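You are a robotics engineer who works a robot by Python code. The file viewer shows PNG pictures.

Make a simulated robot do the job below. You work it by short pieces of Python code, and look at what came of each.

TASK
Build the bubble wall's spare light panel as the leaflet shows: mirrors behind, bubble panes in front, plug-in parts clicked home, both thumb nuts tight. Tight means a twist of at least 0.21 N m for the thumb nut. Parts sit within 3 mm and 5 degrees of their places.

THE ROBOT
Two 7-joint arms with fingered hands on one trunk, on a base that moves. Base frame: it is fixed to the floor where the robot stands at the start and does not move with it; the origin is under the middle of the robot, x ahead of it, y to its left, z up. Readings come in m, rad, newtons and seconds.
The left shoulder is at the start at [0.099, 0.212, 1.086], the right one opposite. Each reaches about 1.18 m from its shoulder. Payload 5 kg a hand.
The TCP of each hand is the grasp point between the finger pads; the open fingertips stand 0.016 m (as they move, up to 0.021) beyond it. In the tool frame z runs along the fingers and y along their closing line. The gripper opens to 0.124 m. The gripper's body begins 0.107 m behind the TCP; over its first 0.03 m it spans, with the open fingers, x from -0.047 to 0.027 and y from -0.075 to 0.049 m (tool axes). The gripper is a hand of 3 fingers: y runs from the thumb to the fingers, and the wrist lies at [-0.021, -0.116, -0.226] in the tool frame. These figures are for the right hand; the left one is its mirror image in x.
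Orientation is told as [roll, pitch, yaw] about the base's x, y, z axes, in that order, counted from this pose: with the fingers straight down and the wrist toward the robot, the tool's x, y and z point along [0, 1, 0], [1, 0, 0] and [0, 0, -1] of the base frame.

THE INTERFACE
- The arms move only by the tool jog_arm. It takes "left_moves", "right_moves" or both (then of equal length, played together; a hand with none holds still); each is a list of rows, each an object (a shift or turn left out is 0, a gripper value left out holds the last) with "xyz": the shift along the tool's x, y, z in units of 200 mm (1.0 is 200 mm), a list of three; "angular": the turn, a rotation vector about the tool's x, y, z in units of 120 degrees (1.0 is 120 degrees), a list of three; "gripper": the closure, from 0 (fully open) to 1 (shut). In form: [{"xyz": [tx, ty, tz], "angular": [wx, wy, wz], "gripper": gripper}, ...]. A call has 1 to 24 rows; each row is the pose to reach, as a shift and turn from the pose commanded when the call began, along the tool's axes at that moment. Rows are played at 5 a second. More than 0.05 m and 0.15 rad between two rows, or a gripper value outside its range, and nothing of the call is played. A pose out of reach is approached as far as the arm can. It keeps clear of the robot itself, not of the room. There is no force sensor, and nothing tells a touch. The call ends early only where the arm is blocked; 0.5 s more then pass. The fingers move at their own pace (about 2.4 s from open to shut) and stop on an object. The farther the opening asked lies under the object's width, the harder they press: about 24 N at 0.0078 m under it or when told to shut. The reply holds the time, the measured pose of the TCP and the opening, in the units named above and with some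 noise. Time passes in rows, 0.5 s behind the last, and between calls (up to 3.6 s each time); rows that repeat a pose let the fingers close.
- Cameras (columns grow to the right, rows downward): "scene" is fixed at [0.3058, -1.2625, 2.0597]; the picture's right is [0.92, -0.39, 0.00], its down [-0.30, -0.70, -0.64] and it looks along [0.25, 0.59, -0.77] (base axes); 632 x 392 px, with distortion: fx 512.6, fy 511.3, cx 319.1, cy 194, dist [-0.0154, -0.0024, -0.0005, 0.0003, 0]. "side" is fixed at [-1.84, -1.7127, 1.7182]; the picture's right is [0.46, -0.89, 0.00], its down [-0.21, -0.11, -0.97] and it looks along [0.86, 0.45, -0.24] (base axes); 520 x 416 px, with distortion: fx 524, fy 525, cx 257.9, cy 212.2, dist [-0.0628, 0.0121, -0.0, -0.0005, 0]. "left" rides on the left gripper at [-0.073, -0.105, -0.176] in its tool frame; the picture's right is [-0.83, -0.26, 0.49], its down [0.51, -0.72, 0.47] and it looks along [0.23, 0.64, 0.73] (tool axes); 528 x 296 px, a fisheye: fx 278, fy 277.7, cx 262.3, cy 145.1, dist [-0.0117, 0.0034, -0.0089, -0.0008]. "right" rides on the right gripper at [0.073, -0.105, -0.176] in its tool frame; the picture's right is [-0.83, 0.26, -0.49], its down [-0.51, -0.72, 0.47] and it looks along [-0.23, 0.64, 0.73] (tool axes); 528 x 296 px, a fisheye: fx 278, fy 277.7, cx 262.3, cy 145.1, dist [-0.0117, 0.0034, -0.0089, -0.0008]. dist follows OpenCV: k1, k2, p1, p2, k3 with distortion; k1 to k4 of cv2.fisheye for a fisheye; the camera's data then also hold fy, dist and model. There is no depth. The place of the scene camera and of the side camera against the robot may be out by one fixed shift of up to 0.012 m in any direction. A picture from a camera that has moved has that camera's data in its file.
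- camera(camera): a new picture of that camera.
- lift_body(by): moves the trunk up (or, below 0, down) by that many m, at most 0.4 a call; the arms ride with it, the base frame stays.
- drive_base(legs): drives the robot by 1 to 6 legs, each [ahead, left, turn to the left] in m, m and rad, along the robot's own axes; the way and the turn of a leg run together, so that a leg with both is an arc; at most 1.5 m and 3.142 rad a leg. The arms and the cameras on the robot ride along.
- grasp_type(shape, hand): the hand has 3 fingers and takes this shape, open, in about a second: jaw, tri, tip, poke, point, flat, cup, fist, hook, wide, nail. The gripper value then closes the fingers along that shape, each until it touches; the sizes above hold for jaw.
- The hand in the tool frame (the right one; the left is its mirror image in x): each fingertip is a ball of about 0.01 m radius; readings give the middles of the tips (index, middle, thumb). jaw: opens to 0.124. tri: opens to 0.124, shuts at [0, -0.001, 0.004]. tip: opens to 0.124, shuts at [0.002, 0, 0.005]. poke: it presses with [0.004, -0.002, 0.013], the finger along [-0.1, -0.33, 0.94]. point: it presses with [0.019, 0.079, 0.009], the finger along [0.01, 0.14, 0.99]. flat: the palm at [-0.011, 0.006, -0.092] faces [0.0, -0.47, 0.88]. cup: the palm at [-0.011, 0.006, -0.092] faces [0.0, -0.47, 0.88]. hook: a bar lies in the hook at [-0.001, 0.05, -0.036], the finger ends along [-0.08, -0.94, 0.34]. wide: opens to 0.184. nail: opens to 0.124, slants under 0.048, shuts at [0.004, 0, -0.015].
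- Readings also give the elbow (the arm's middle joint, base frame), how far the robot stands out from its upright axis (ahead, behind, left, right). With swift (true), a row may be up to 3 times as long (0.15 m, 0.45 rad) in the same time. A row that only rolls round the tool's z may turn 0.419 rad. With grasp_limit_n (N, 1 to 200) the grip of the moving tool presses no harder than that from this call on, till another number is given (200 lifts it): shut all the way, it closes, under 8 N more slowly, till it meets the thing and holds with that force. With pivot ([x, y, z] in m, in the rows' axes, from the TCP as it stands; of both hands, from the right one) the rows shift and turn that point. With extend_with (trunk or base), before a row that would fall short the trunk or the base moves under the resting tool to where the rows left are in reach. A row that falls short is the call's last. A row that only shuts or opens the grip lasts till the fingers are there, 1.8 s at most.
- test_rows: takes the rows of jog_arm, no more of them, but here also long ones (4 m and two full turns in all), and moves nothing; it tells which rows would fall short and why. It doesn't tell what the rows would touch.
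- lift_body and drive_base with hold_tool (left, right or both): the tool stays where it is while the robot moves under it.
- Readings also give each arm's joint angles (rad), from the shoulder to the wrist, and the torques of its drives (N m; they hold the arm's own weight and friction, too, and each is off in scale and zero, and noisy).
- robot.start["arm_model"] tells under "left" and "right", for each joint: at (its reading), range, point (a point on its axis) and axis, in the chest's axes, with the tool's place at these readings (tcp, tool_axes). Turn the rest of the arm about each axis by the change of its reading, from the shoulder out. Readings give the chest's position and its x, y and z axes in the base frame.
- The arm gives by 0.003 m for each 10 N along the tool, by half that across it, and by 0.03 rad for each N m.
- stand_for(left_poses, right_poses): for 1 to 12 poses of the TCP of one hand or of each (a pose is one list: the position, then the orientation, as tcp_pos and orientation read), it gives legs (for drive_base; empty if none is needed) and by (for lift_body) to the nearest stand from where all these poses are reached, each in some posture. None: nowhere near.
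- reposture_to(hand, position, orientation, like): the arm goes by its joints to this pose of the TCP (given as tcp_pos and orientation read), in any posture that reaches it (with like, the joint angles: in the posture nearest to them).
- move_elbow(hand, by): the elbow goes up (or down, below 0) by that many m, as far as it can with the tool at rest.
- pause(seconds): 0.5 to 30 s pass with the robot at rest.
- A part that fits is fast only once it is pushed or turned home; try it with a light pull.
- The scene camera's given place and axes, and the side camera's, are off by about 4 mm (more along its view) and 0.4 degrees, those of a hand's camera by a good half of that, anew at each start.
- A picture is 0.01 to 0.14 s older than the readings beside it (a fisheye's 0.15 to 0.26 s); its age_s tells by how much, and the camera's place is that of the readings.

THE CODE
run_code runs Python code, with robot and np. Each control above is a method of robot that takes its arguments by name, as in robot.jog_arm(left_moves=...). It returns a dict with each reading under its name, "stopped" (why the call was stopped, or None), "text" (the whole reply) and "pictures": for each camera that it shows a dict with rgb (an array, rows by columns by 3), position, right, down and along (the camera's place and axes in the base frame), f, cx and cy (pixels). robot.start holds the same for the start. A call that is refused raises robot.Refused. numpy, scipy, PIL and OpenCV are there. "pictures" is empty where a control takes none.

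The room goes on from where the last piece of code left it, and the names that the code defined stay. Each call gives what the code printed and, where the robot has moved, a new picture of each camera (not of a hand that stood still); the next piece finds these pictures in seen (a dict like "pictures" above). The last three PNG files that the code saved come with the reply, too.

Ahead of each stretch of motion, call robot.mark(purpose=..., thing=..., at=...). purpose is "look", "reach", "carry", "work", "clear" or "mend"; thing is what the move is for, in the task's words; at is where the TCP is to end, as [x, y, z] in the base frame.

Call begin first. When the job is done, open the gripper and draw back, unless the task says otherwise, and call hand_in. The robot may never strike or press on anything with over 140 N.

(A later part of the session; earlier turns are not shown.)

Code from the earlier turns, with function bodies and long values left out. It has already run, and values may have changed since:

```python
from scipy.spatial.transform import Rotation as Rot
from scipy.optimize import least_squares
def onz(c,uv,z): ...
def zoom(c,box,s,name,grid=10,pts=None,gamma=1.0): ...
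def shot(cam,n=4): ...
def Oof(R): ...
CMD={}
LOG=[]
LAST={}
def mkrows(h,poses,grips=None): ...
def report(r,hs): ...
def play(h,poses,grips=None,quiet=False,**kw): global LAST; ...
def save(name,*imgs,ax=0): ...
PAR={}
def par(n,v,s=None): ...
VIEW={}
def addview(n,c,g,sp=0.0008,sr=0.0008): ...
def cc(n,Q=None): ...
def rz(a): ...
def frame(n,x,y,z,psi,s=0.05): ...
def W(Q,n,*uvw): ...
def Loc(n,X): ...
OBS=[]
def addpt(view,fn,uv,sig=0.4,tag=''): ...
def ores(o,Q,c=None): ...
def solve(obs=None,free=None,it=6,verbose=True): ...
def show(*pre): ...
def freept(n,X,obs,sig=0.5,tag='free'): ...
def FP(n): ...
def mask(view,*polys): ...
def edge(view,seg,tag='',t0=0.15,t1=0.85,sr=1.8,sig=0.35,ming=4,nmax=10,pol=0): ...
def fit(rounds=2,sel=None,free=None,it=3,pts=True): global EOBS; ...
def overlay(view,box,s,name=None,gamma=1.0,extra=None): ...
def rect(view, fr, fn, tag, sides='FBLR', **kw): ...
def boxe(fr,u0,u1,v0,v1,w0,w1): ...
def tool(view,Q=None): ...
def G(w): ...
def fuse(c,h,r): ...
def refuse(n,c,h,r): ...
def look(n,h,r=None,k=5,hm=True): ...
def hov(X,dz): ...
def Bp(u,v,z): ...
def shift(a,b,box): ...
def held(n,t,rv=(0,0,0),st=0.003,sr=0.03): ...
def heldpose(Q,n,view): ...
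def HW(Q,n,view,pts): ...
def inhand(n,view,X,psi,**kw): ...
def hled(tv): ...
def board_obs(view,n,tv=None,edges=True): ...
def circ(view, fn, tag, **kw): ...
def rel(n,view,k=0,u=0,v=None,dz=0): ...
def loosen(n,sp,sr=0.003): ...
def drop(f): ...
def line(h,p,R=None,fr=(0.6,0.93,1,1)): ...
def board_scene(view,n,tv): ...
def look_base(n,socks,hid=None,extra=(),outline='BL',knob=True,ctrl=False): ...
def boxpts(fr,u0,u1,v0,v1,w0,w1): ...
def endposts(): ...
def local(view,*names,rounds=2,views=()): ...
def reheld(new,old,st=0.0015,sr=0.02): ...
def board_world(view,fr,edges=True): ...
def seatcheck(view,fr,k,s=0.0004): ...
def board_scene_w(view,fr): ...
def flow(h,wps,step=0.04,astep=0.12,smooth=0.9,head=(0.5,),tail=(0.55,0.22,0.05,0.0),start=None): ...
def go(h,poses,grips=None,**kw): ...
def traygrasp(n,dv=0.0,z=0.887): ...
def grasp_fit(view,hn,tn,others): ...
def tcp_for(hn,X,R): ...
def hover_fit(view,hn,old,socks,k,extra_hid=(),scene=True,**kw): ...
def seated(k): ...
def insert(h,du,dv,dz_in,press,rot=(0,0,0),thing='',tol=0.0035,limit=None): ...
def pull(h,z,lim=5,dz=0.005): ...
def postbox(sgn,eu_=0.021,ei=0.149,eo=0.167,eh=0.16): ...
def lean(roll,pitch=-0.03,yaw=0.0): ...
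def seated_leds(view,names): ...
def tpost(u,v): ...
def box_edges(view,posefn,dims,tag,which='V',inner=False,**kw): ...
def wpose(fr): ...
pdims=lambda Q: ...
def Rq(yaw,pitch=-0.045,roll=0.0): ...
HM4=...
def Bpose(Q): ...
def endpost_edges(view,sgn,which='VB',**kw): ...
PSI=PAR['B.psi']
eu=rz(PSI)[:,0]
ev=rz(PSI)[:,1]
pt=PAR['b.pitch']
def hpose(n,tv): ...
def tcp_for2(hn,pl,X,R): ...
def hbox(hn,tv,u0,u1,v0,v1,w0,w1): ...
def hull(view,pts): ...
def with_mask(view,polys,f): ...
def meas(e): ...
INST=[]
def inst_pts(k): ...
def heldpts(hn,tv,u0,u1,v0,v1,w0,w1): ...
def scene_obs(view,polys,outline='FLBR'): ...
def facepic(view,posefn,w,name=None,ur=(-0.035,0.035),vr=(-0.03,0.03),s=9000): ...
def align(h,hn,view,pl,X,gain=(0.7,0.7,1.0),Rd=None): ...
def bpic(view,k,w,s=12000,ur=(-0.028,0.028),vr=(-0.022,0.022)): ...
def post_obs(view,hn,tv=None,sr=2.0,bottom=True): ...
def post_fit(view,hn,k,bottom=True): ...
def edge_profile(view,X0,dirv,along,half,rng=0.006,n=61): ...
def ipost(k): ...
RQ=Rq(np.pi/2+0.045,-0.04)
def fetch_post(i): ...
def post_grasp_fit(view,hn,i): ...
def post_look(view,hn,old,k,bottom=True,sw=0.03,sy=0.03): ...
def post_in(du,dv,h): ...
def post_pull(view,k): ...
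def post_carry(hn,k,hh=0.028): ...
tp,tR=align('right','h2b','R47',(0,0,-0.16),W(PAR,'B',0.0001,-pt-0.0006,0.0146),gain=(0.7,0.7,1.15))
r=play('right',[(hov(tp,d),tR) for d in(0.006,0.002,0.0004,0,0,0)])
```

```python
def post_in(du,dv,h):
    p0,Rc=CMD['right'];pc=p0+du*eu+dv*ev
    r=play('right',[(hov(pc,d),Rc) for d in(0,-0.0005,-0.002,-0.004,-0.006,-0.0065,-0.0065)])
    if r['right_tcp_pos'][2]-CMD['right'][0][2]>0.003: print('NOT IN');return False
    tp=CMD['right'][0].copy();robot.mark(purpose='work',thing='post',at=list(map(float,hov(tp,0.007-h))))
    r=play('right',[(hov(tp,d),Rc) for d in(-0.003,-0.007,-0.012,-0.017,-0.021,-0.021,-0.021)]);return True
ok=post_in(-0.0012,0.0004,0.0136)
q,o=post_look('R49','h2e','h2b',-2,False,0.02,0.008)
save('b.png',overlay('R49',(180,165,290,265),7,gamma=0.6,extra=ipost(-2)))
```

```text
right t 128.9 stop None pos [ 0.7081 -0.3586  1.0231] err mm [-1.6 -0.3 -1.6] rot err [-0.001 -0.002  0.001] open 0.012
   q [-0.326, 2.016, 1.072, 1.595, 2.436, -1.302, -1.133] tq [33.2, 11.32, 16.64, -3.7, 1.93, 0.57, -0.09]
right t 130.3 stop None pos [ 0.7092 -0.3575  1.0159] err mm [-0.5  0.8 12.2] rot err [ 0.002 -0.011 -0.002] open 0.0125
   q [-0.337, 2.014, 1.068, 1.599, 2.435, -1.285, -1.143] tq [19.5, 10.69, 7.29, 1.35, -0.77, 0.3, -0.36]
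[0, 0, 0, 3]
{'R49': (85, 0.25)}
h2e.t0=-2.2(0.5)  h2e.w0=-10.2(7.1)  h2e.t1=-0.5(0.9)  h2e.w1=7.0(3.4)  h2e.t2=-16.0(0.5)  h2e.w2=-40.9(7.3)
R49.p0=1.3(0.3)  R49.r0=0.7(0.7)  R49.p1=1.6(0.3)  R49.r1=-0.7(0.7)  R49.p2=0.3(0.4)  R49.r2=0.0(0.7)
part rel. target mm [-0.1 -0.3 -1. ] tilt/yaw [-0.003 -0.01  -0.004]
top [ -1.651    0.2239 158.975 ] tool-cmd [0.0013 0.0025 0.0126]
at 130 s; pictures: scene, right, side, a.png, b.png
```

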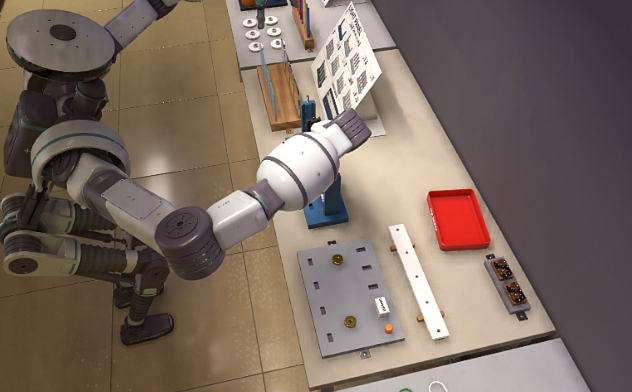

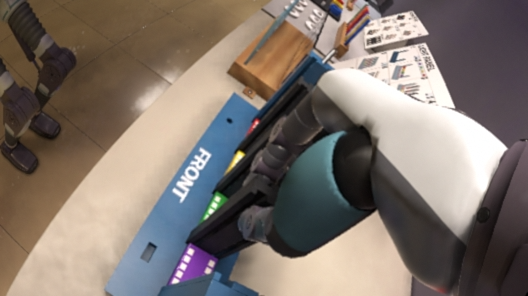

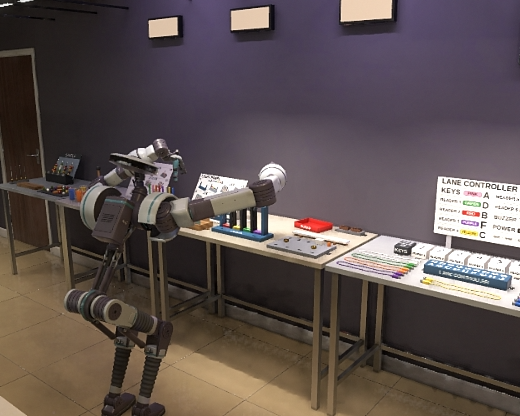

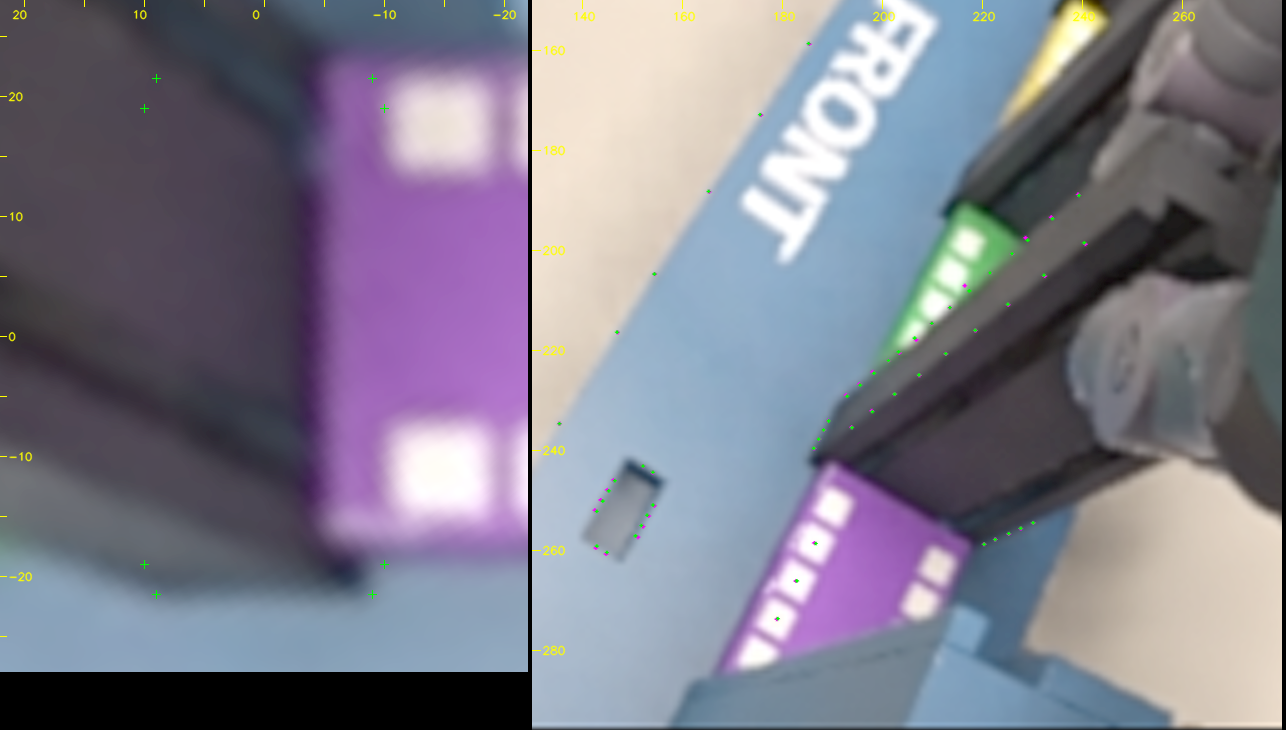

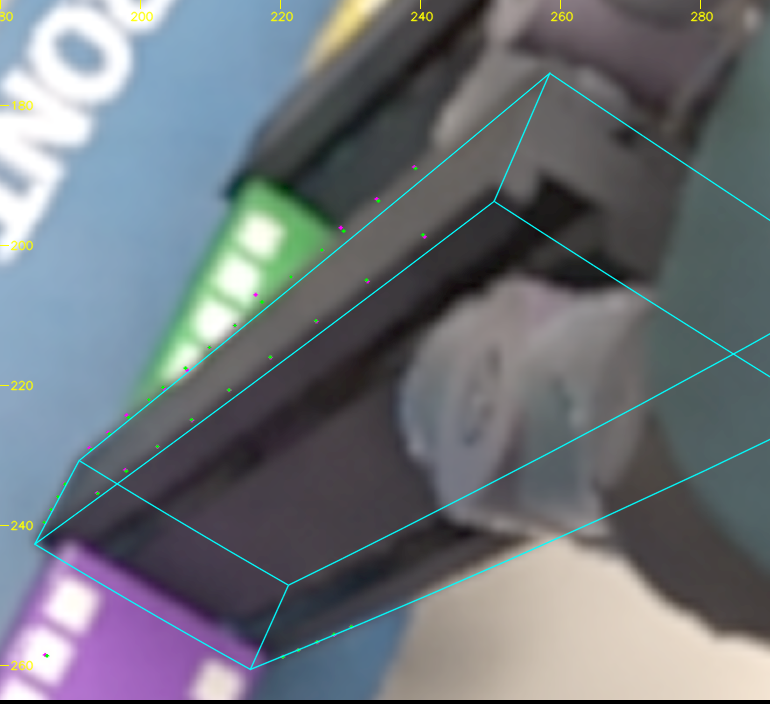

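```python
post_pull('R50',-2);INST.append(-2)
drop(lambda o:o['view'] in('R47','R48','R49'))
L2=fuse(shot('left',8),'left',LAST);addview('L2',L2,'left',0.0006,0.0008)
save('b.png',zoom(VIEW['R30'],(160,0,320,170),5,None),zoom(VIEW['R21'],(0,0,130,260),3.3,None),ax=1)
zoom(VIEW['L2'],(270,200,528,296),5.5,'c.png',10);
```

```text
right t 132.0 stop None pos [ 0.7102 -0.3586  1.0205] err mm [ 0.5 -0.3 -2. ] rot err [ 0.002  0.001 -0.001] open 0.0135
   q [-0.326, 2.016, 1.066, 1.597, 2.436, -1.297, -1.134] tq [36.18, 11.42, 17.35, -3.38, 3.07, 0.72, 0.09]
{'R50': (58, 0.29)}
[ 0.7112 -0.3568  1.0199]
at 132 s; pictures: scene, right, side, a.png, b.png, c.png
```

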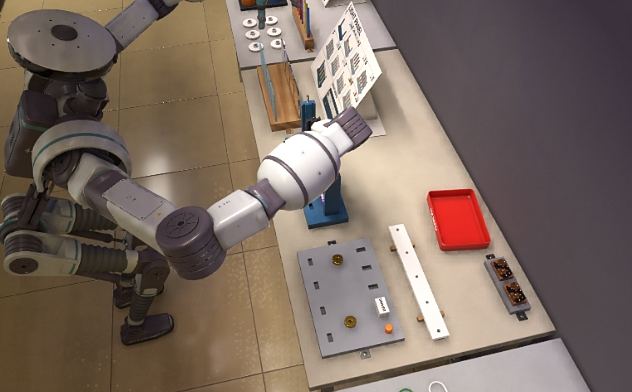

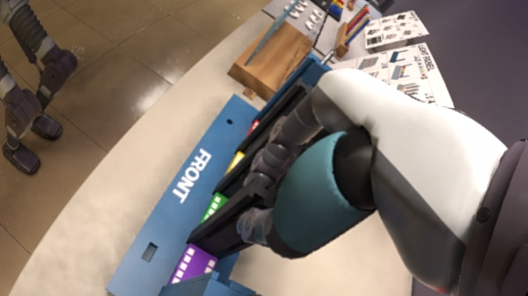

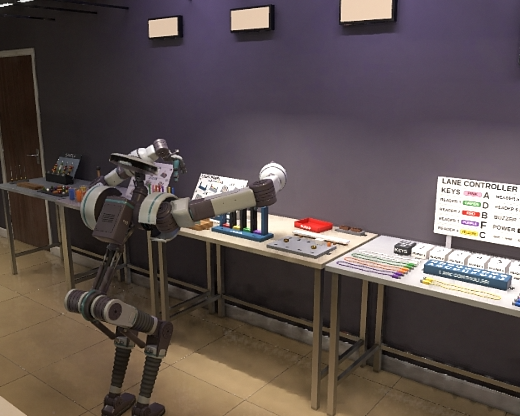

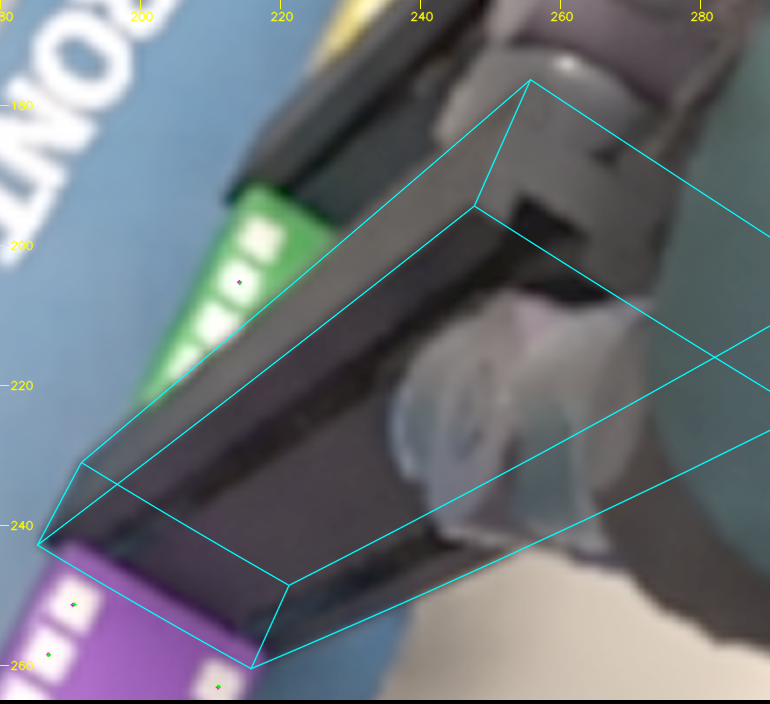

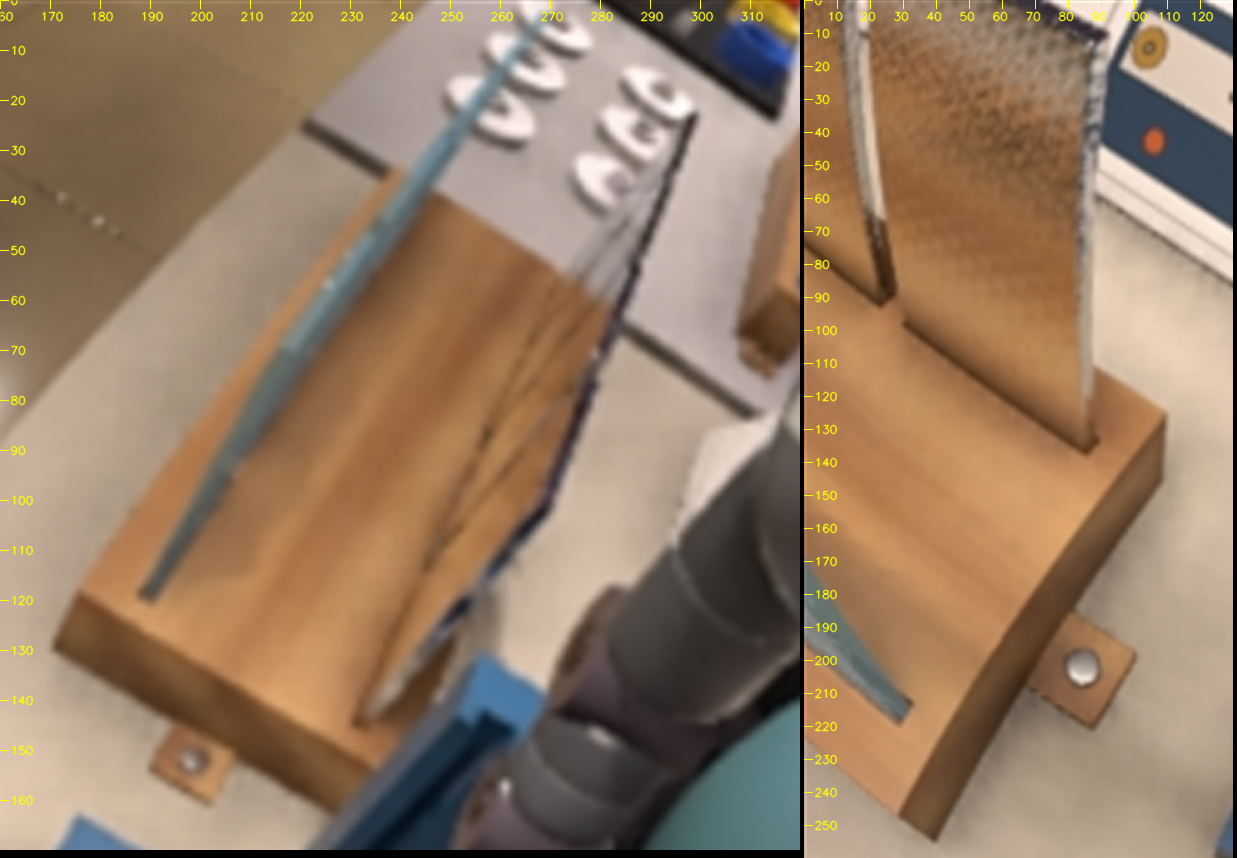

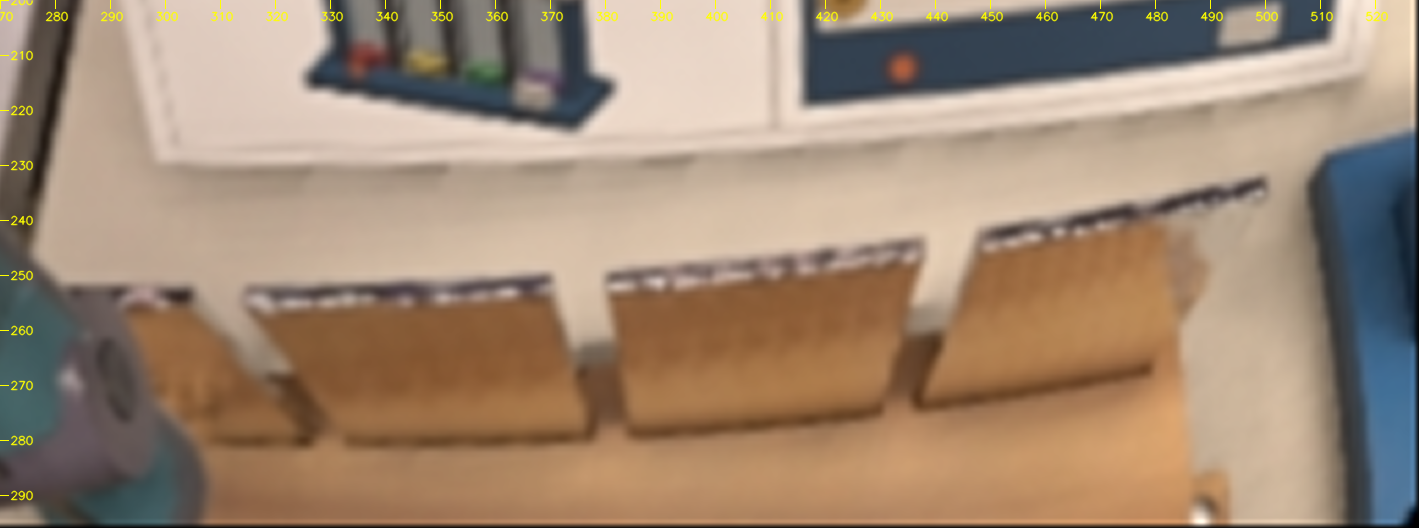

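```python
frame('K',*W(PAR,'B',-0.03,0.215,0.005),PSI)
for k,v in {'k.u':0.058,'k.l':0.34,'k.mu':0.04,'k.gu':-0.04,'k.v0':0.045,'k.p':0.081,'pn.v':0.034,'k.h':0.125,'k.t':0.03}.items(): par(k,v,0.02)
def kp(f): return lambda Q:W(Q,'K',*f(Q))
mt=lambda i,s:kp(lambda Q:(Q['k.mu'],Q['k.v0']+i*Q['k.p']+s*Q['pn.v'],Q['k.h']))
FR=kp(lambda Q:(-Q['k.u'],0,0));BRk=kp(lambda Q:(Q['k.u'],0,0));FL=kp(lambda Q:(-Q['k.u'],Q['k.l'],0));BLk=kp(lambda Q:(Q['k.u'],Q['k.l'],0))
ms=kp(lambda Q:(Q['k.mu'],Q['k.v0']-Q['pn.v']-0.001,0));gs=kp(lambda Q:(Q['k.gu'],Q['k.v0']-Q['pn.v']-0.001,0))
for v,f,uv in[('R30',FR,(175.5,118.3)),('R30',kp(lambda Q:(-Q['k.u'],0,-Q['k.t'])),(170.3,129)),('R30',FL,(239,33)),('R30',gs,(189.5,119.5)),('R30',ms,(233,144)),('R30',mt(0,-1),(269.5,102)),('R30',mt(3,1),(298.5,22.5)),
  ('R21',BRk,(109.7,125)),('R21',FR,(28.7,246)),('R21',kp(lambda Q:(-Q['k.u'],0,-Q['k.t'])),(39.5,254.5)),('R21',ms,(87,135.5)),('R21',mt(0,-1),(89.5,11)),('R21',gs,(31,216)),
  ('L2',mt(0,1),(447.5,243.5)),('L2',mt(0,-1),(500,234)),('L2',mt(1,1),(380.3,251.3)),('L2',mt(1,-1),(437.7,245)),('L2',mt(2,1),(314.7,254.2)),('L2',mt(2,-1),(370,252)),('L2',mt(3,-1),(305,254)),
  ('S2',FR,(270.3,123.5)),('S2',FL,(256.5,66.8)),('S2',BLk,(287,62))]: addpt(v,f,uv,0.6,'rack')
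freept('tabK',W(PAR,'K',0,-0.01,-0.025),dict(R30=(198.3,152),R21=(84.3,202),L2=(488.5,292.5),S2=(289,130.7)),0.6,'rack')
addpt('L2',lambda Q:np.array([Q[f'lTR.{k}'] for k in range(3)]),(517.5,29.5),0.8,'rack');addpt('L2',lambda Q:np.array([Q[f'lTL.{k}'] for k in range(3)]),(261.5,69.5),0.8,'rack')
for o in OBS:
    if o['tag']=='rack': o['rob']=50
solve([o for o in OBS if o['tag']=='rack'],lambda k:k.split('.')[0] in('K','k','pn','tabK'),8)
for o in OBS:
    if o['tag']=='rack': o['rob']=1.5
drop(lambda o:o['view'] in('L1','R45','R50','R36'))
fit(2);show('left','right','B.','K.','k.','pn','L0','L2','R30','R39')
print(Loc('B',W(PAR,'K',0,0,0)),[np.round(ores(o,PAR)*o['sig'],1) for o in OBS if o['tag']=='rack'])
```

```text
{'R30': (16, 0.45), 'R21': (14, 0.42), 'L2': (20, 0.59), 'S2': (8, 0.45)}
{'S2': (225, 0.15), 'R0': (371, 0.16), 'L0': (92, 0.22), 'R1': (271, 0.13), 'D0': (4, 0.31), 'R2': (188, 0.11), 'R3': (109, 0.12), 'R4': (194, 0.16), 'R5': (139, 0.17), 'R6': (127, 0.16), 'R13': (147, 0.15), 'R15': (168, 0.1), 'R17': (110, 0.17), 'R20': (179, 0.11), 'R21': (120, 0.19), 'S21': (20, 0.11), 'R24': (140, 0.14), 'R25': (121, 0.12), 'R30': (129, 0.2), 'R39': (78, 0.18), 'L2': (20, 0.22), 'S6': (6, 0.22), 'S13': (3, 0.31), 'R28': (135, 0.19), 'R29': (122, 0.2)}
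left.p0=-0.9(1.0)  left.r0=-5.3(2.7)  left.p1=0.6(1.1)  left.r1=-2.1(2.5)  left.p2=-0.9(1.1)  left.r2=-1.4(2.0)
right.p0=1.7(0.3)  right.r0=3.1(0.9)  right.p1=-0.8(0.3)  right.r1=-1.0(0.8)  right.p2=1.1(0.3)  right.r2=2.6(0.6)
B.x=728.4(0.2)  B.y=-281.2(0.1)  B.z=873.2(0.3)  B.psi=-178.6(0.7)
K.x=722.8(0.5)  K.y=-28.1(0.6)  K.z=885.2(1.1)  K.psi=-174.6(2.2)
k.u=59.2(0.4)  k.l=328.6(2.5)  k.mu=40.1(0.5)  k.gu=-39.8(0.6)  k.v0=45.1(0.5)  k.p=79.5(0.3)  k.h=114.1(0.8)  k.t=31.6(1.4)
pn.v=33.8(0.3)
L0.p0=-0.3(0.5)  L0.r0=0.3(0.8)  L0.p1=0.4(0.5)  L0.r1=0.3(0.8)  L0.p2=-0.2(0.6)  L0.r2=0.0(0.8)
L2.p0=0.3(0.5)  L2.r0=-0.2(0.8)  L2.p1=-0.2(0.5)  L2.r1=-0.2(0.8)  L2.p2=0.4(0.6)  L2.r2=0.1(0.8)
R30.p0=1.1(0.3)  R30.r0=0.6(0.7)  R30.p1=1.4(0.3)  R30.r1=-0.7(0.7)  R30.p2=-0.1(0.5)  R30.r2=-0.0(0.7)
R39.p0=0.3(0.3)  R39.r0=0.3(0.7)  R39.p1=1.0(0.3)  R39.r1=-0.1(0.7)  R39.p2=-0.4(0.5)  R39.r2=0.1(0.8)
[-0.0505  0.2481  0.012 ] [array([ 0.4, -0.2]), array([0.5, 0.2]), array([0. , 0.1]), array([-0.3,  0.6]), array([-1. ,  1.6]), array([-0.5, -0.3]), array([ 0.2, -0. ]), array([-0., -0.]), array([-0.1,  0.5]), array([ 0. , -0.1]), array([ 0.1, -0.7]), array([-0.3,  0.2]), array([-0.5, -0.3]), array([ 0.3, -0.1]), array([-0.1, -0.5]), array([ 0.1, -0.1]), array([ 0.2, -0.1]), array([-0.4, -0. ]), array([ 0.2, -0.1]), array([0. , 0.3]), array([0.6, 0.3]), array([-0.3, -0.3]), array([-0. ,  0.2]), array([0.7, 0. ]), array([0.2, 0.3]), array([-0.2,  0.4]), array([ 0.1, -0.8]), array([-0.3, -0.6]), array([-0.1, -0. ])]
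at 132 s; pictures: none, as the robot has not moved
```

```python
PSI=PAR['B.psi'];eu=rz(PSI)[:,0];ev=rz(PSI)[:,1];pt=PAR['b.pitch']
for uv in[(397,229.2),(406.3,252.3),(416.1,276.2),(426.6,301.9),(438,330.2)]: print(onz(cc('S2'),uv,PAR['bar1.2']),end=' ')
print(FP('bar1'))
RL=Rq(0,-0.045)
def mir(i,row='k.mu'): return W(PAR,'K',PAR[row],PAR['k.v0']+i*PAR['k.p'],PAR['k.h'])
for i in range(4): print(mir(i),mir(i,'k.gu'))
pp=[(hov(mir(0),0.05),RL),(hov(mir(0),-0.01),RL),(hov(mir(0),0.21),RL),(Bp(0.014,0.117,1.21),RL),(Bp(0.014,0.039,1.21),RL),(Bp(0.014,-0.039,1.21),RL),(Bp(0.014,-0.117,1.21),RL),(Bp(0.014,-0.117,1.02),RL)]
print(robot.test_rows(left_moves=mkrows('left',pp))['text'])
print(robot.stand_for(left_poses=[list(map(float,np.r_[p,Oof(R)])) for p,R in pp+[(hov(mir(3),0.21),RL),(hov(mir(3,'k.gu'),-0.01),RL)]])['text'])
print(LAST['text'])
```

```text
[ 0.8489 -0.5657  0.8737] [ 0.8345 -0.6451  0.8737] [ 0.821  -0.722   0.8737] [ 0.8074 -0.7991  0.8737] [ 0.7931 -0.8778  0.8737] [ 0.8492 -0.5653  0.8737]
[0.7701 0.0094 0.9993] [0.6914 0.0232 0.9993]
[0.784  0.0877 0.9993] [0.7053 0.1016 0.9993]
[0.7978 0.166  0.9993] [0.7191 0.1799 0.9993]
[0.8116 0.2444 0.9993] [0.7329 0.2582 0.9993]
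left hand would fall short: row 8 (row 8: the arm would meet the other arm; short by 0.114 m and 0.0 rad; another posture of the arm reaches the last pose; with extend_with the robot looks for a place from which the rows are in reach)
left fingertips at the last pose, as now bent (base frame): [[0.789, -0.42, 1.019], [0.793, -0.396, 1.018], [0.65, -0.386, 1.015]]
legs: [[0.075, -0.075, 0.0]]
by: 0.0
time: 132.0
left_tcp_pos: [0.7912, 0.2002, 1.1451]
left_orientation: [-0.138, -0.198, 0.25]
left_opening: 0.1237
left_shape: jaw
left_fingertips: [[-0.0092, 0.0711, 0.0039], [0.0164, 0.0714, 0.0057], [0.0002, -0.0714, 0.0025]]
left_joint angles: [2.183, 0.819, -0.97, 1.93, 0.967, -1.726, 1.152]
left_joint torques: [36.9, 6.33, 8.06, -5.31, -0.28, 2.16, 0.01]
left_elbow: [0.4459, 0.5417, 1.0996]
right_tcp_pos: [0.7102, -0.3586, 1.0205]
right_orientation: [-0.002, -0.047, 1.476]
right_opening: 0.0135
right_shape: jaw
right_fingertips: [[0.0089, 0.0149, 0.0037], [-0.0168, 0.016, 0.0053], [0.001, -0.0177, 0.0044]]
right_joint angles: [-0.326, 2.016, 1.066, 1.597, 2.436, -1.297, -1.134]
right_joint torques: [36.18, 11.42, 17.35, -3.38, 3.07, 0.72, 0.09]
right_elbow: [0.3021, -0.6288, 1.2104]
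right joints allow a turn about the tool's z of: [4.014, -1.92]
trunk travel left (down, up): [-0.275, 0.288]
robot x, y, heading: [-0.0012, 0.0012, -0.0]
stands out: [0.876, 0.297, 0.634, 0.716]
chest position: [0.0832, -0.0013, 1.0981]
chest axes: [[0.8076, 0.0002, -0.5897], [0.0, 1.0, 0.0004], [0.5897, -0.0004, 0.8076]]
at 132 s; pictures: scene, side
```

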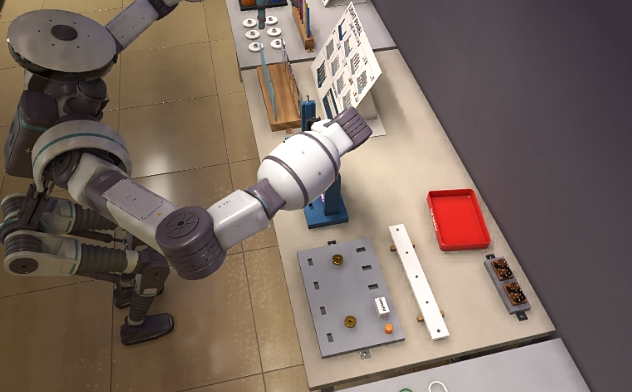

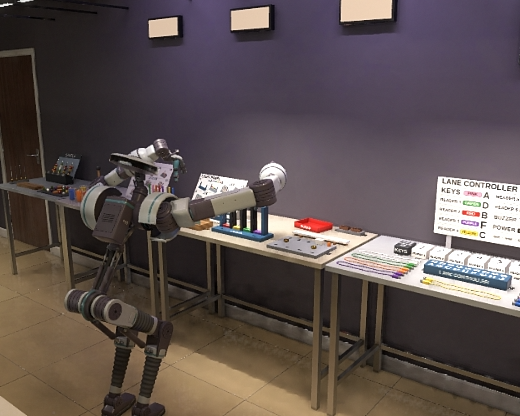

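```python
AM=robot.start['arm_model']
def fk(h,q,chest=None,full=False):
    m=AM[h];R=np.eye(3);t=np.zeros(3);pts=[]
    for i in range(7):
        a=np.array(m['axis'][i]);a/=np.linalg.norm(a);p=np.array(m['point'][i]);pts.append(R@p+t)
        Ri=Rot.from_rotvec(a*(q[i]-m['at'][i])).as_matrix();t=R@(p-Ri@p)+t;R=R@Ri
    cp,cR=chest or (np.array(LAST['chest position']),np.array(LAST['chest axes']).T)
    p=cp+cR@(R@np.array(m['tcp'])+t);Rt=cR@R@np.array(m['tool_axes']).T
    return (p,Rt,np.array(pts)@cR.T+cp) if full else (p,Rt)
def ik(h,p,R,q0,wl=0.02):
    rg=np.array(AM[h]['range']);mid=rg.mean(1);hw=(rg[:,1]-rg[:,0])/2
    def f(q):
        pp,RR=fk(h,q);return np.r_[(pp-p)*10,Rot.from_matrix(RR@R.T).as_rotvec()*2,wl*((q-mid)/hw)**4,0.002*(q-q0)]
    s=least_squares(f,np.clip(q0,rg[:,0]+1e-3,rg[:,1]-1e-3),bounds=(rg[:,0],rg[:,1]));return s.x,np.linalg.norm(s.fun[:6])
for h in['left','right']: print(fk(h,LAST[h+'_joint angles'])[0]-LAST[h+'_tcp_pos'])
q=np.array(LAST['left_joint angles'])
for p,R in pp+[(Bp(0.014,-0.117,1.18),RL),(hov(mir(3),0.21),RL),(hov(mir(3,'k.gu'),-0.01),RL)]:
    q,e=ik('left',p,R,q);print(p,q,round(e,4),fk('left',q,full=True)[2][3])
```

```text
[ 0.0004 -0.0009 -0.0002]
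[-0.0002 -0.0011 -0.0013]
[0.7701 0.0094 1.0493] [ 2.3585  0.6117 -1.3668  1.8798  1.172  -1.4869  1.0794] 0.0001 [0.5049 0.4563 1.1581]
[0.7701 0.0094 0.9893] [ 2.2907  0.6296 -1.4112  1.9237  1.092  -1.437   1.121 ] 0.0 [0.5047 0.4634 1.1285]
[0.7701 0.0094 1.2093] [ 2.5419  0.5337 -1.275   1.6812  1.3423 -1.6127  0.9503] 0.0001 [0.5005 0.4242 1.2397]
[ 0.7629 -0.1686  1.21  ] [ 2.5808  0.207  -1.3185  1.4902  1.2949 -1.6189  1.0866] 0.0001 [0.5375 0.2746 1.2708]
[ 0.7491 -0.2453  1.21  ] [ 2.6009  0.062  -1.3293  1.3858  1.282  -1.6206  1.1289] 0.0001 [0.5379 0.2052 1.2809]
[ 0.7352 -0.3221  1.21  ] [ 2.625  -0.0914 -1.3395  1.2453  1.2734 -1.612   1.1465] 0.0002 [0.5273 0.1318 1.2884]
[ 0.7213 -0.3988  1.21  ] [ 2.6612 -0.2572 -1.357   1.0577  1.2812 -1.5852  1.1357] 0.0003 [0.5026 0.0547 1.2945]
[ 0.7213 -0.3988  1.02  ] [ 2.4427 -0.195  -1.5057  1.3174  1.1225 -1.489   1.3524] 0.0002 [0.5478 0.0825 1.1991]
[ 0.7213 -0.3988  1.18  ] [ 2.6273 -0.241  -1.3812  1.1155  1.2632 -1.5694  1.1776] 0.0003 [0.5119 0.0619 1.281 ]
[0.8116 0.2444 1.2093] [ 2.4526  0.845  -1.1738  1.6138  1.3784 -1.5715  0.5668] 0.0001 [0.4274 0.5462 1.1851]
[0.7329 0.2582 0.9893] [ 2.1267  1.1175 -1.1983  2.0606  1.2136 -1.3478  0.7599] 0.0 [0.3392 0.6258 1.0818]
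at 132 s; pictures: none, as the robot has not moved
```

```python
def play2(pl,pr,gl,gr,**kw):
    global LAST
    n=max(len(pl),len(pr));ext=lambda a:list(a)+[a[-1]]*(n-len(a))
    pl,pr,gl,gr=ext(pl),ext(pr),ext(gl),ext(gr)
    r=robot.jog_arm(left_moves=mkrows('left',pl,gl),right_moves=mkrows('right',pr,gr),**kw)
    for h,p in(('left',pl),('right',pr)):
        CMD[h]=[p[-1][0].copy(),p[-1][1].copy()];LOG.append(dict(h=h,cmd=[CMD[h][0].copy(),CMD[h][1].copy()],r=r))
    LAST=r;report(r,['left','right'])
    if r['stopped']: print(r['text'])
    return r
p0,Rc=CMD['right'];barh=np.array([0.821,-0.722,0.965])
pr=[(p0,Rc)]+flow('right',[(hov(p0,0.04),Rc,0.5),(Bp(0.03,-0.11,1.095),Rq(1.45)),(Bp(0.10,-0.25,1.09),Rq(0.8)),(hov(barh,0.03)+0.02*ev,Rq(0.1,-0.03)),(barh,Rq(0,-0.03))],step=0.04,astep=0.14,tail=(0.55,0.22,0.05,0,0))
g=mir(0)-0.003*ev+[0,0,-0.007]
pl=flow('left',[(hov(g,0.07)+0.03*ev,RL),(hov(g,0.035),RL,0.7),(g,RL,0.35)],step=0.022,astep=0.06,tail=(0.55,0.22,0.05,0,0))
print(len(pl),len(pr))
robot.mark(purpose='reach',thing='mirror',at=list(map(float,g)))
r=play2(pl,pr,[G(0.022)],[G(0.031)]*6+[G(0.058)],grasp_limit_n=200)
print(r['left_fingertips'])
look('L3','left',hm=False);look('R51','right',hm=False);S51=shot('scene',10);addview('S51',S51,'scene')
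def pane_e(X,psi=None,h=0.114): 
    frame('_',*X,PAR['K.psi'] if psi is None else psi);return boxe('_',-.0015,.0015,-PAR['pn.v'],PAR['pn.v'],-h,0)
ex=sum([pane_e(mir(i,rw)) for i in range(4) for rw in('k.mu','k.gu')],[])
overlay('L3',(130,40,528,296),3.6,'a.png',extra=ex);
```

```text
21 20
left t 136.3 stop None pos [0.7683 0.0067 0.9933] err mm [-1.3  0.3  1. ] rot err [-0.002 -0.004  0.001] open 0.0224
   q [2.061, 0.56, -1.121, 1.922, 0.96, -1.63, 1.014] tq [43.25, 6.02, 10.51, -2.78, -0.3, 1.97, -0.05]
right t 136.3 stop None pos [ 0.8214 -0.7222  0.9647] err mm [ 0.4 -0.2 -0.3] rot err [ 0.002  0.001 -0.004] open 0.0572
   q [-0.195, 1.936, 0.724, 1.237, 1.766, -0.855, 0.133] tq [30.28, 18.58, 13.72, -4.58, -0.09, 1.36, -0.32]
[[-0.0085, 0.0212, 0.0057], [0.0152, 0.0214, 0.0046], [-0.0004, -0.0221, 0.0035]]
at 136 s; pictures: scene, right, left, side, a.png
```

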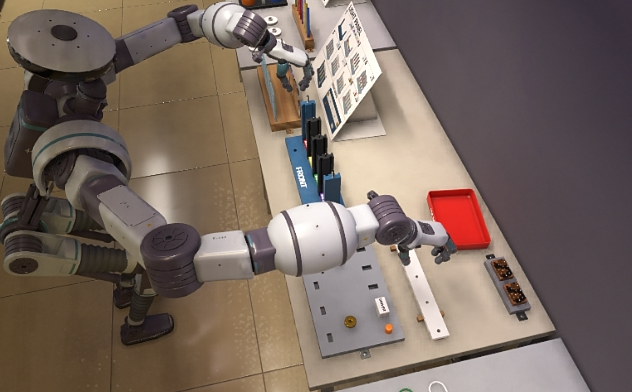

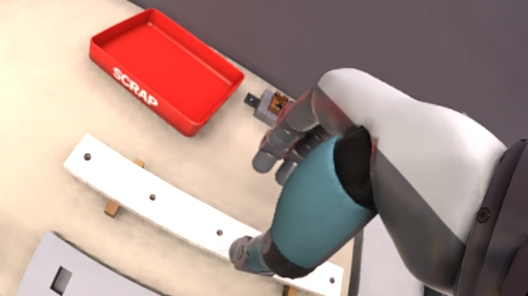

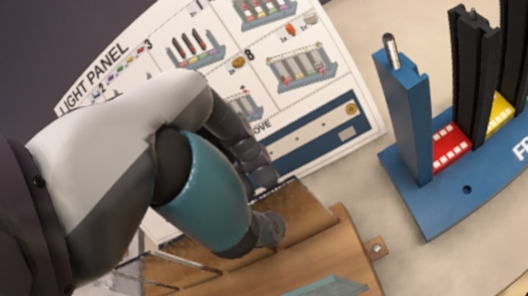

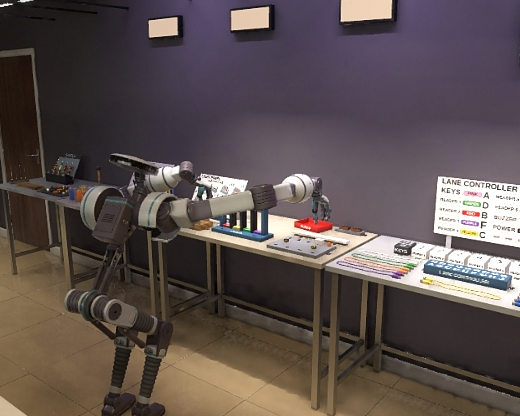

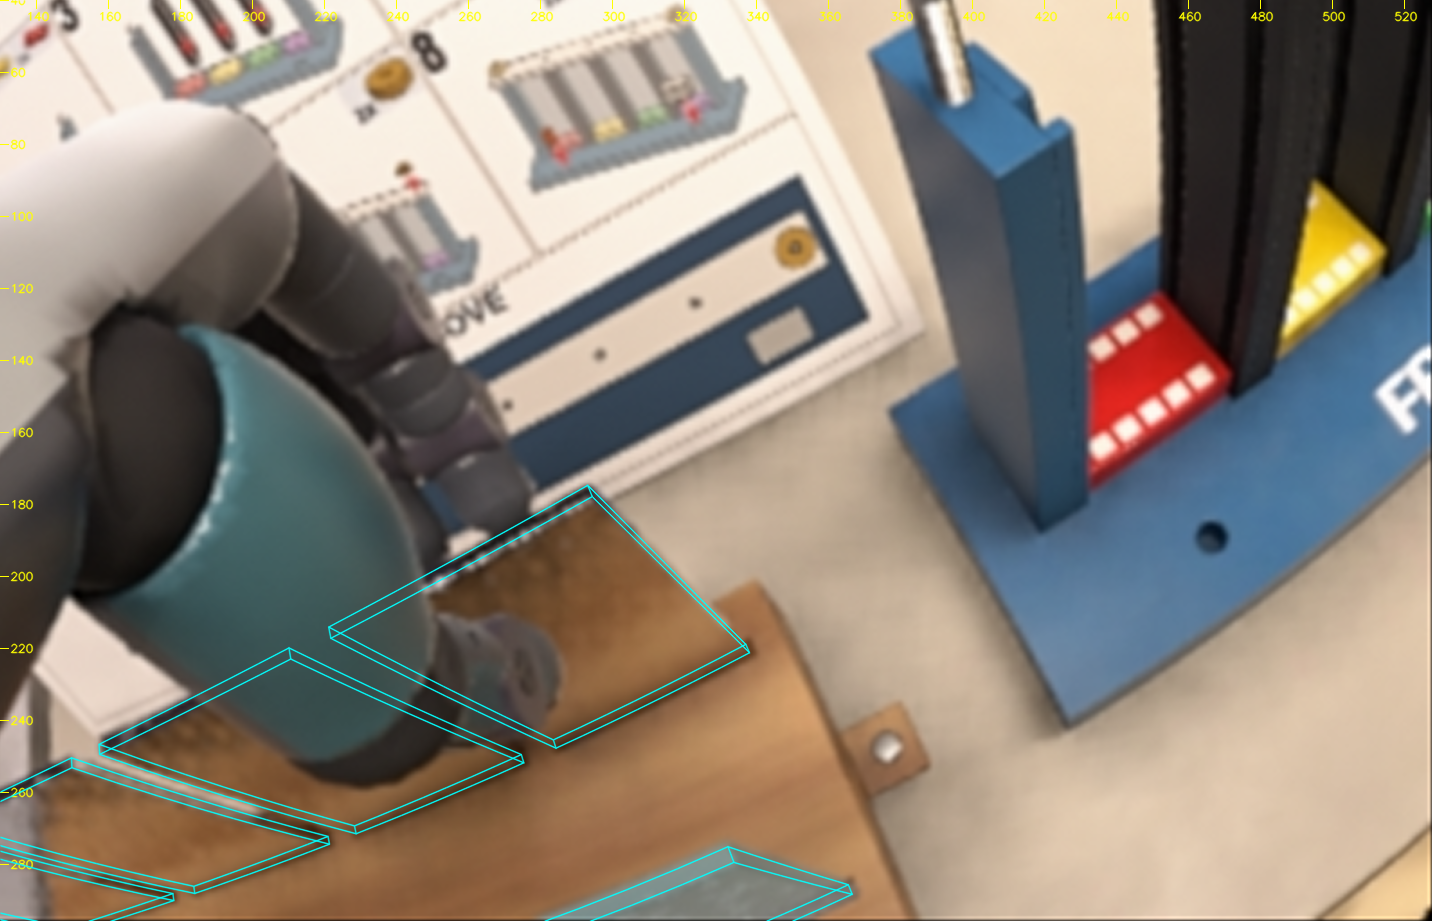

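```python
mir_=lambda P:[(524.6-x,y) for x,y in P]
HML=mir_(HM4)
mask('L3',HML)
print(scene_obs('L3',[HML],'BL'));rect('L3','B',lambda Q:(Q['b.f'],Q['b.b'],-Q['b.l'],Q['b.l'],-Q['b.t']),'outline','F',t0=0.5,t1=0.97,sig=0.5,sr=2)
edge('L3',lambda Q:W(Q,'B',[(Q['b.eu'],Q['b.eo'],0),(Q['b.eu'],Q['b.eo'],Q['b.eh'])]),'endpost',t0=0.05,t1=0.95,nmax=14)
edge('L3',lambda Q:W(Q,'B',[(-Q['b.eu'],Q['b.ei'],0),(-Q['b.eu'],Q['b.ei'],Q['b.eh'])]),'endpost',t0=0.05,t1=0.9,nmax=14)
addpt('L3',lambda Q:W(Q,'B',-Q['b.eu'],Q['b.eo'],Q['b.eh']),(407.8,90),0.6,'pt');addpt('L3',lambda Q:W(Q,'B',Q['b.eu'],Q['b.eo'],Q['b.eh']),(371.3,54.5),0.6,'pt')
addpt('L3',lambda Q:np.array([Q[f'tabK.{k}'] for k in range(3)]),(376,247.3),0.6,'rack');addpt('L3',BRk,(340.3,201.3),0.6,'rack');addpt('L3',mt(0,-1),(293.8,176.5),0.8,'rack')
edge('L3',lambda Q:W(Q,'K',[(Q['k.mu']+0.0015,Q['k.v0']-Q['pn.v'],Q['k.h']),(Q['k.mu']+0.0015,Q['k.v0']+Q['pn.v'],Q['k.h'])]),'rack',t0=0.03,t1=0.2)
edge('L3',lambda Q:W(Q,'K',[(Q['k.gu']+0.0015,Q['k.v0']-Q['pn.v'],Q['k.h']),(Q['k.gu']+0.0015,Q['k.v0']+Q['pn.v'],Q['k.h'])]),'rack',t0=0.05,t1=0.6)
fit(2);show('left','B.','K.','k.','pn','L3','L0','L2')
p,R=tool('L3');print('mirror top in tool',R.T@(mir(0)-p),p-CMD['left'][0])
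save('a.png',overlay('L3',(230,150,390,296),5),overlay('L3',(360,20,528,260),3),ax=1)
```

```text
[8, 3, 0, 0]
{'S2': (223, 0.15), 'R0': (371, 0.16), 'L0': (92, 0.24), 'R1': (271, 0.13), 'D0': (4, 0.33), 'R2': (188, 0.11), 'R3': (109, 0.12), 'R4': (194, 0.17), 'R5': (139, 0.18), 'R6': (127, 0.16), 'R13': (147, 0.15), 'R15': (168, 0.1), 'R17': (110, 0.16), 'R20': (179, 0.11), 'R21': (120, 0.2), 'S21': (20, 0.12), 'R24': (140, 0.14), 'R25': (121, 0.12), 'R30': (129, 0.2), 'R39': (78, 0.18), 'L2': (20, 0.21), 'L3': (118, 0.13), 'S6': (6, 0.23), 'S13': (3, 0.32), 'R28': (135, 0.18), 'R29': (122, 0.22)}
left.p0=-0.6(0.6)  left.r0=-4.2(2.0)  left.p1=0.9(0.8)  left.r1=-2.8(1.6)  left.p2=-1.5(0.7)  left.r2=-1.0(1.2)
B.x=728.4(0.2)  B.y=-281.2(0.1)  B.z=873.1(0.3)  B.psi=-178.6(0.7)
K.x=722.5(0.5)  K.y=-28.2(0.5)  K.z=885.5(0.9)  K.psi=-175.3(2.1)
k.u=58.9(0.4)  k.l=328.3(2.4)  k.mu=40.1(0.4)  k.gu=-39.2(0.4)  k.v0=45.1(0.5)  k.p=79.6(0.3)  k.h=113.9(0.7)  k.t=31.6(1.4)
pn.v=33.8(0.3)
L3.p0=-0.2(0.4)  L3.r0=-0.0(0.7)  L3.p1=-0.0(0.4)  L3.r1=0.1(0.7)  L3.p2=0.1(0.5)  L3.r2=-0.1(0.8)
L0.p0=-0.2(0.5)  L0.r0=0.3(0.7)  L0.p1=0.4(0.5)  L0.r1=0.2(0.7)  L0.p2=-0.3(0.5)  L0.r2=0.1(0.8)
L2.p0=0.3(0.5)  L2.r0=-0.2(0.8)  L2.p1=-0.2(0.5)  L2.r1=-0.2(0.8)  L2.p2=0.4(0.6)  L2.r2=0.2(0.8)
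mirror top in tool [ 0.0018  0.0006 -0.0063] [-0.0004  0.001   0.0008]
at 136 s; pictures: a.png
```

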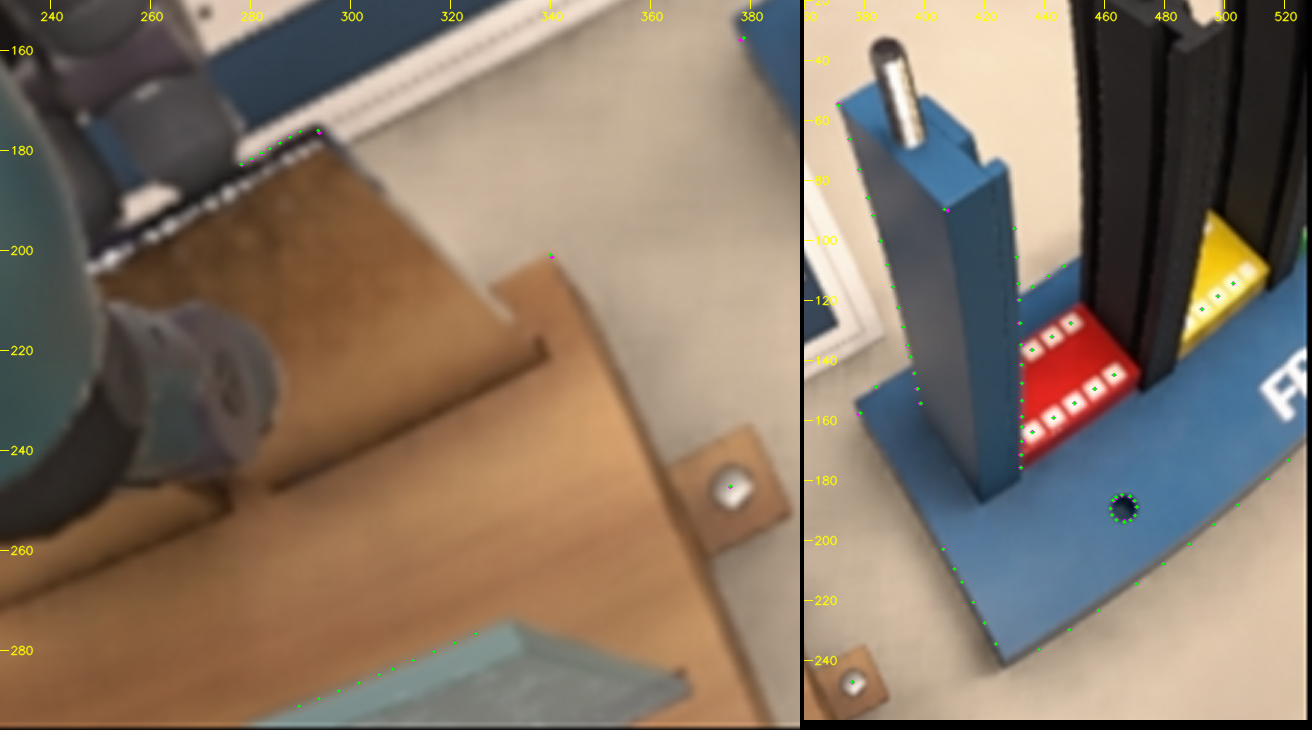

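```python
p0,Rc=CMD['left'];pc=p0+0.0006*eu
r=play('left',[(pc,Rc),(pc,Rc),(pc,Rc)],[G(0.014),1,1],grasp_limit_n=12);print(r['left_fingertips'])
look('L4','left',hm=False);mask('L4',HML)
tgt=Bp(0.014,1.5*pt-0.003,1.025);robot.mark(purpose='carry',thing='mirror',at=list(map(float,tgt)))
r=play('left',[(hov(pc,d),Rc) for d in(0.004,0.012,0.022,0.034,0.048,0.056,0.06,0.06,0.06)]);print(r['left_fingertips'])
look('L5','left',hm=False);mask('L5',HML);S52=shot('scene',10);addview('S52',S52,'scene')
inhand('m0','L4',mir(0),PAR['K.psi'],st=0.001,sr=0.02)
par('pn.h',0.142,0.005);par('pn.t',0.0015,0.0005)
save('a.png',overlay('L4',(230,150,380,296),4.5,extra=hbox('m0','L4',-.0015,.0015,-.034,.034,-.114,0)),overlay('L5',(230,150,380,296),4.5,extra=hbox('m0','L5',-.0015,.0015,-.034,.034,-.142,0)),ax=1)
overlay('S52',(265,45,325,130),11,'b.png',extra=hbox('m0','L5',-.0015,.0015,-.034,.034,-.142,0));
```

```text
left t 138.5 stop None pos [0.7687 0.0065 0.9934] err mm [-1.5  0.2  1.1] rot err [-0.002 -0.004  0.002] open 0.0004
   q [2.07, 0.564, -1.133, 1.922, 0.963, -1.621, 1.019] tq [40.6, 6.95, 9.24, -3.68, -0.31, 2.1, 0.0]
[[-0.0094, 0.0091, 0.0053], [0.0152, 0.0101, 0.0049], [-0.0003, -0.0103, 0.0043]]
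left t 140.5 stop None pos [0.7694 0.0061 1.0517] err mm [-0.8 -0.2 -0.6] rot err [-0.002 -0.004  0.001] open 0.0007
   q [2.135, 0.536, -1.08, 1.878, 1.025, -1.682, 0.986] tq [42.48, 5.14, 10.35, -4.07, -0.48, 2.13, 0.18]
[[-0.0094, 0.0091, 0.0053], [0.0152, 0.0101, 0.0049], [0.0001, -0.0118, 0.0031]]
at 141 s; pictures: scene, left, side, a.png, b.png
```

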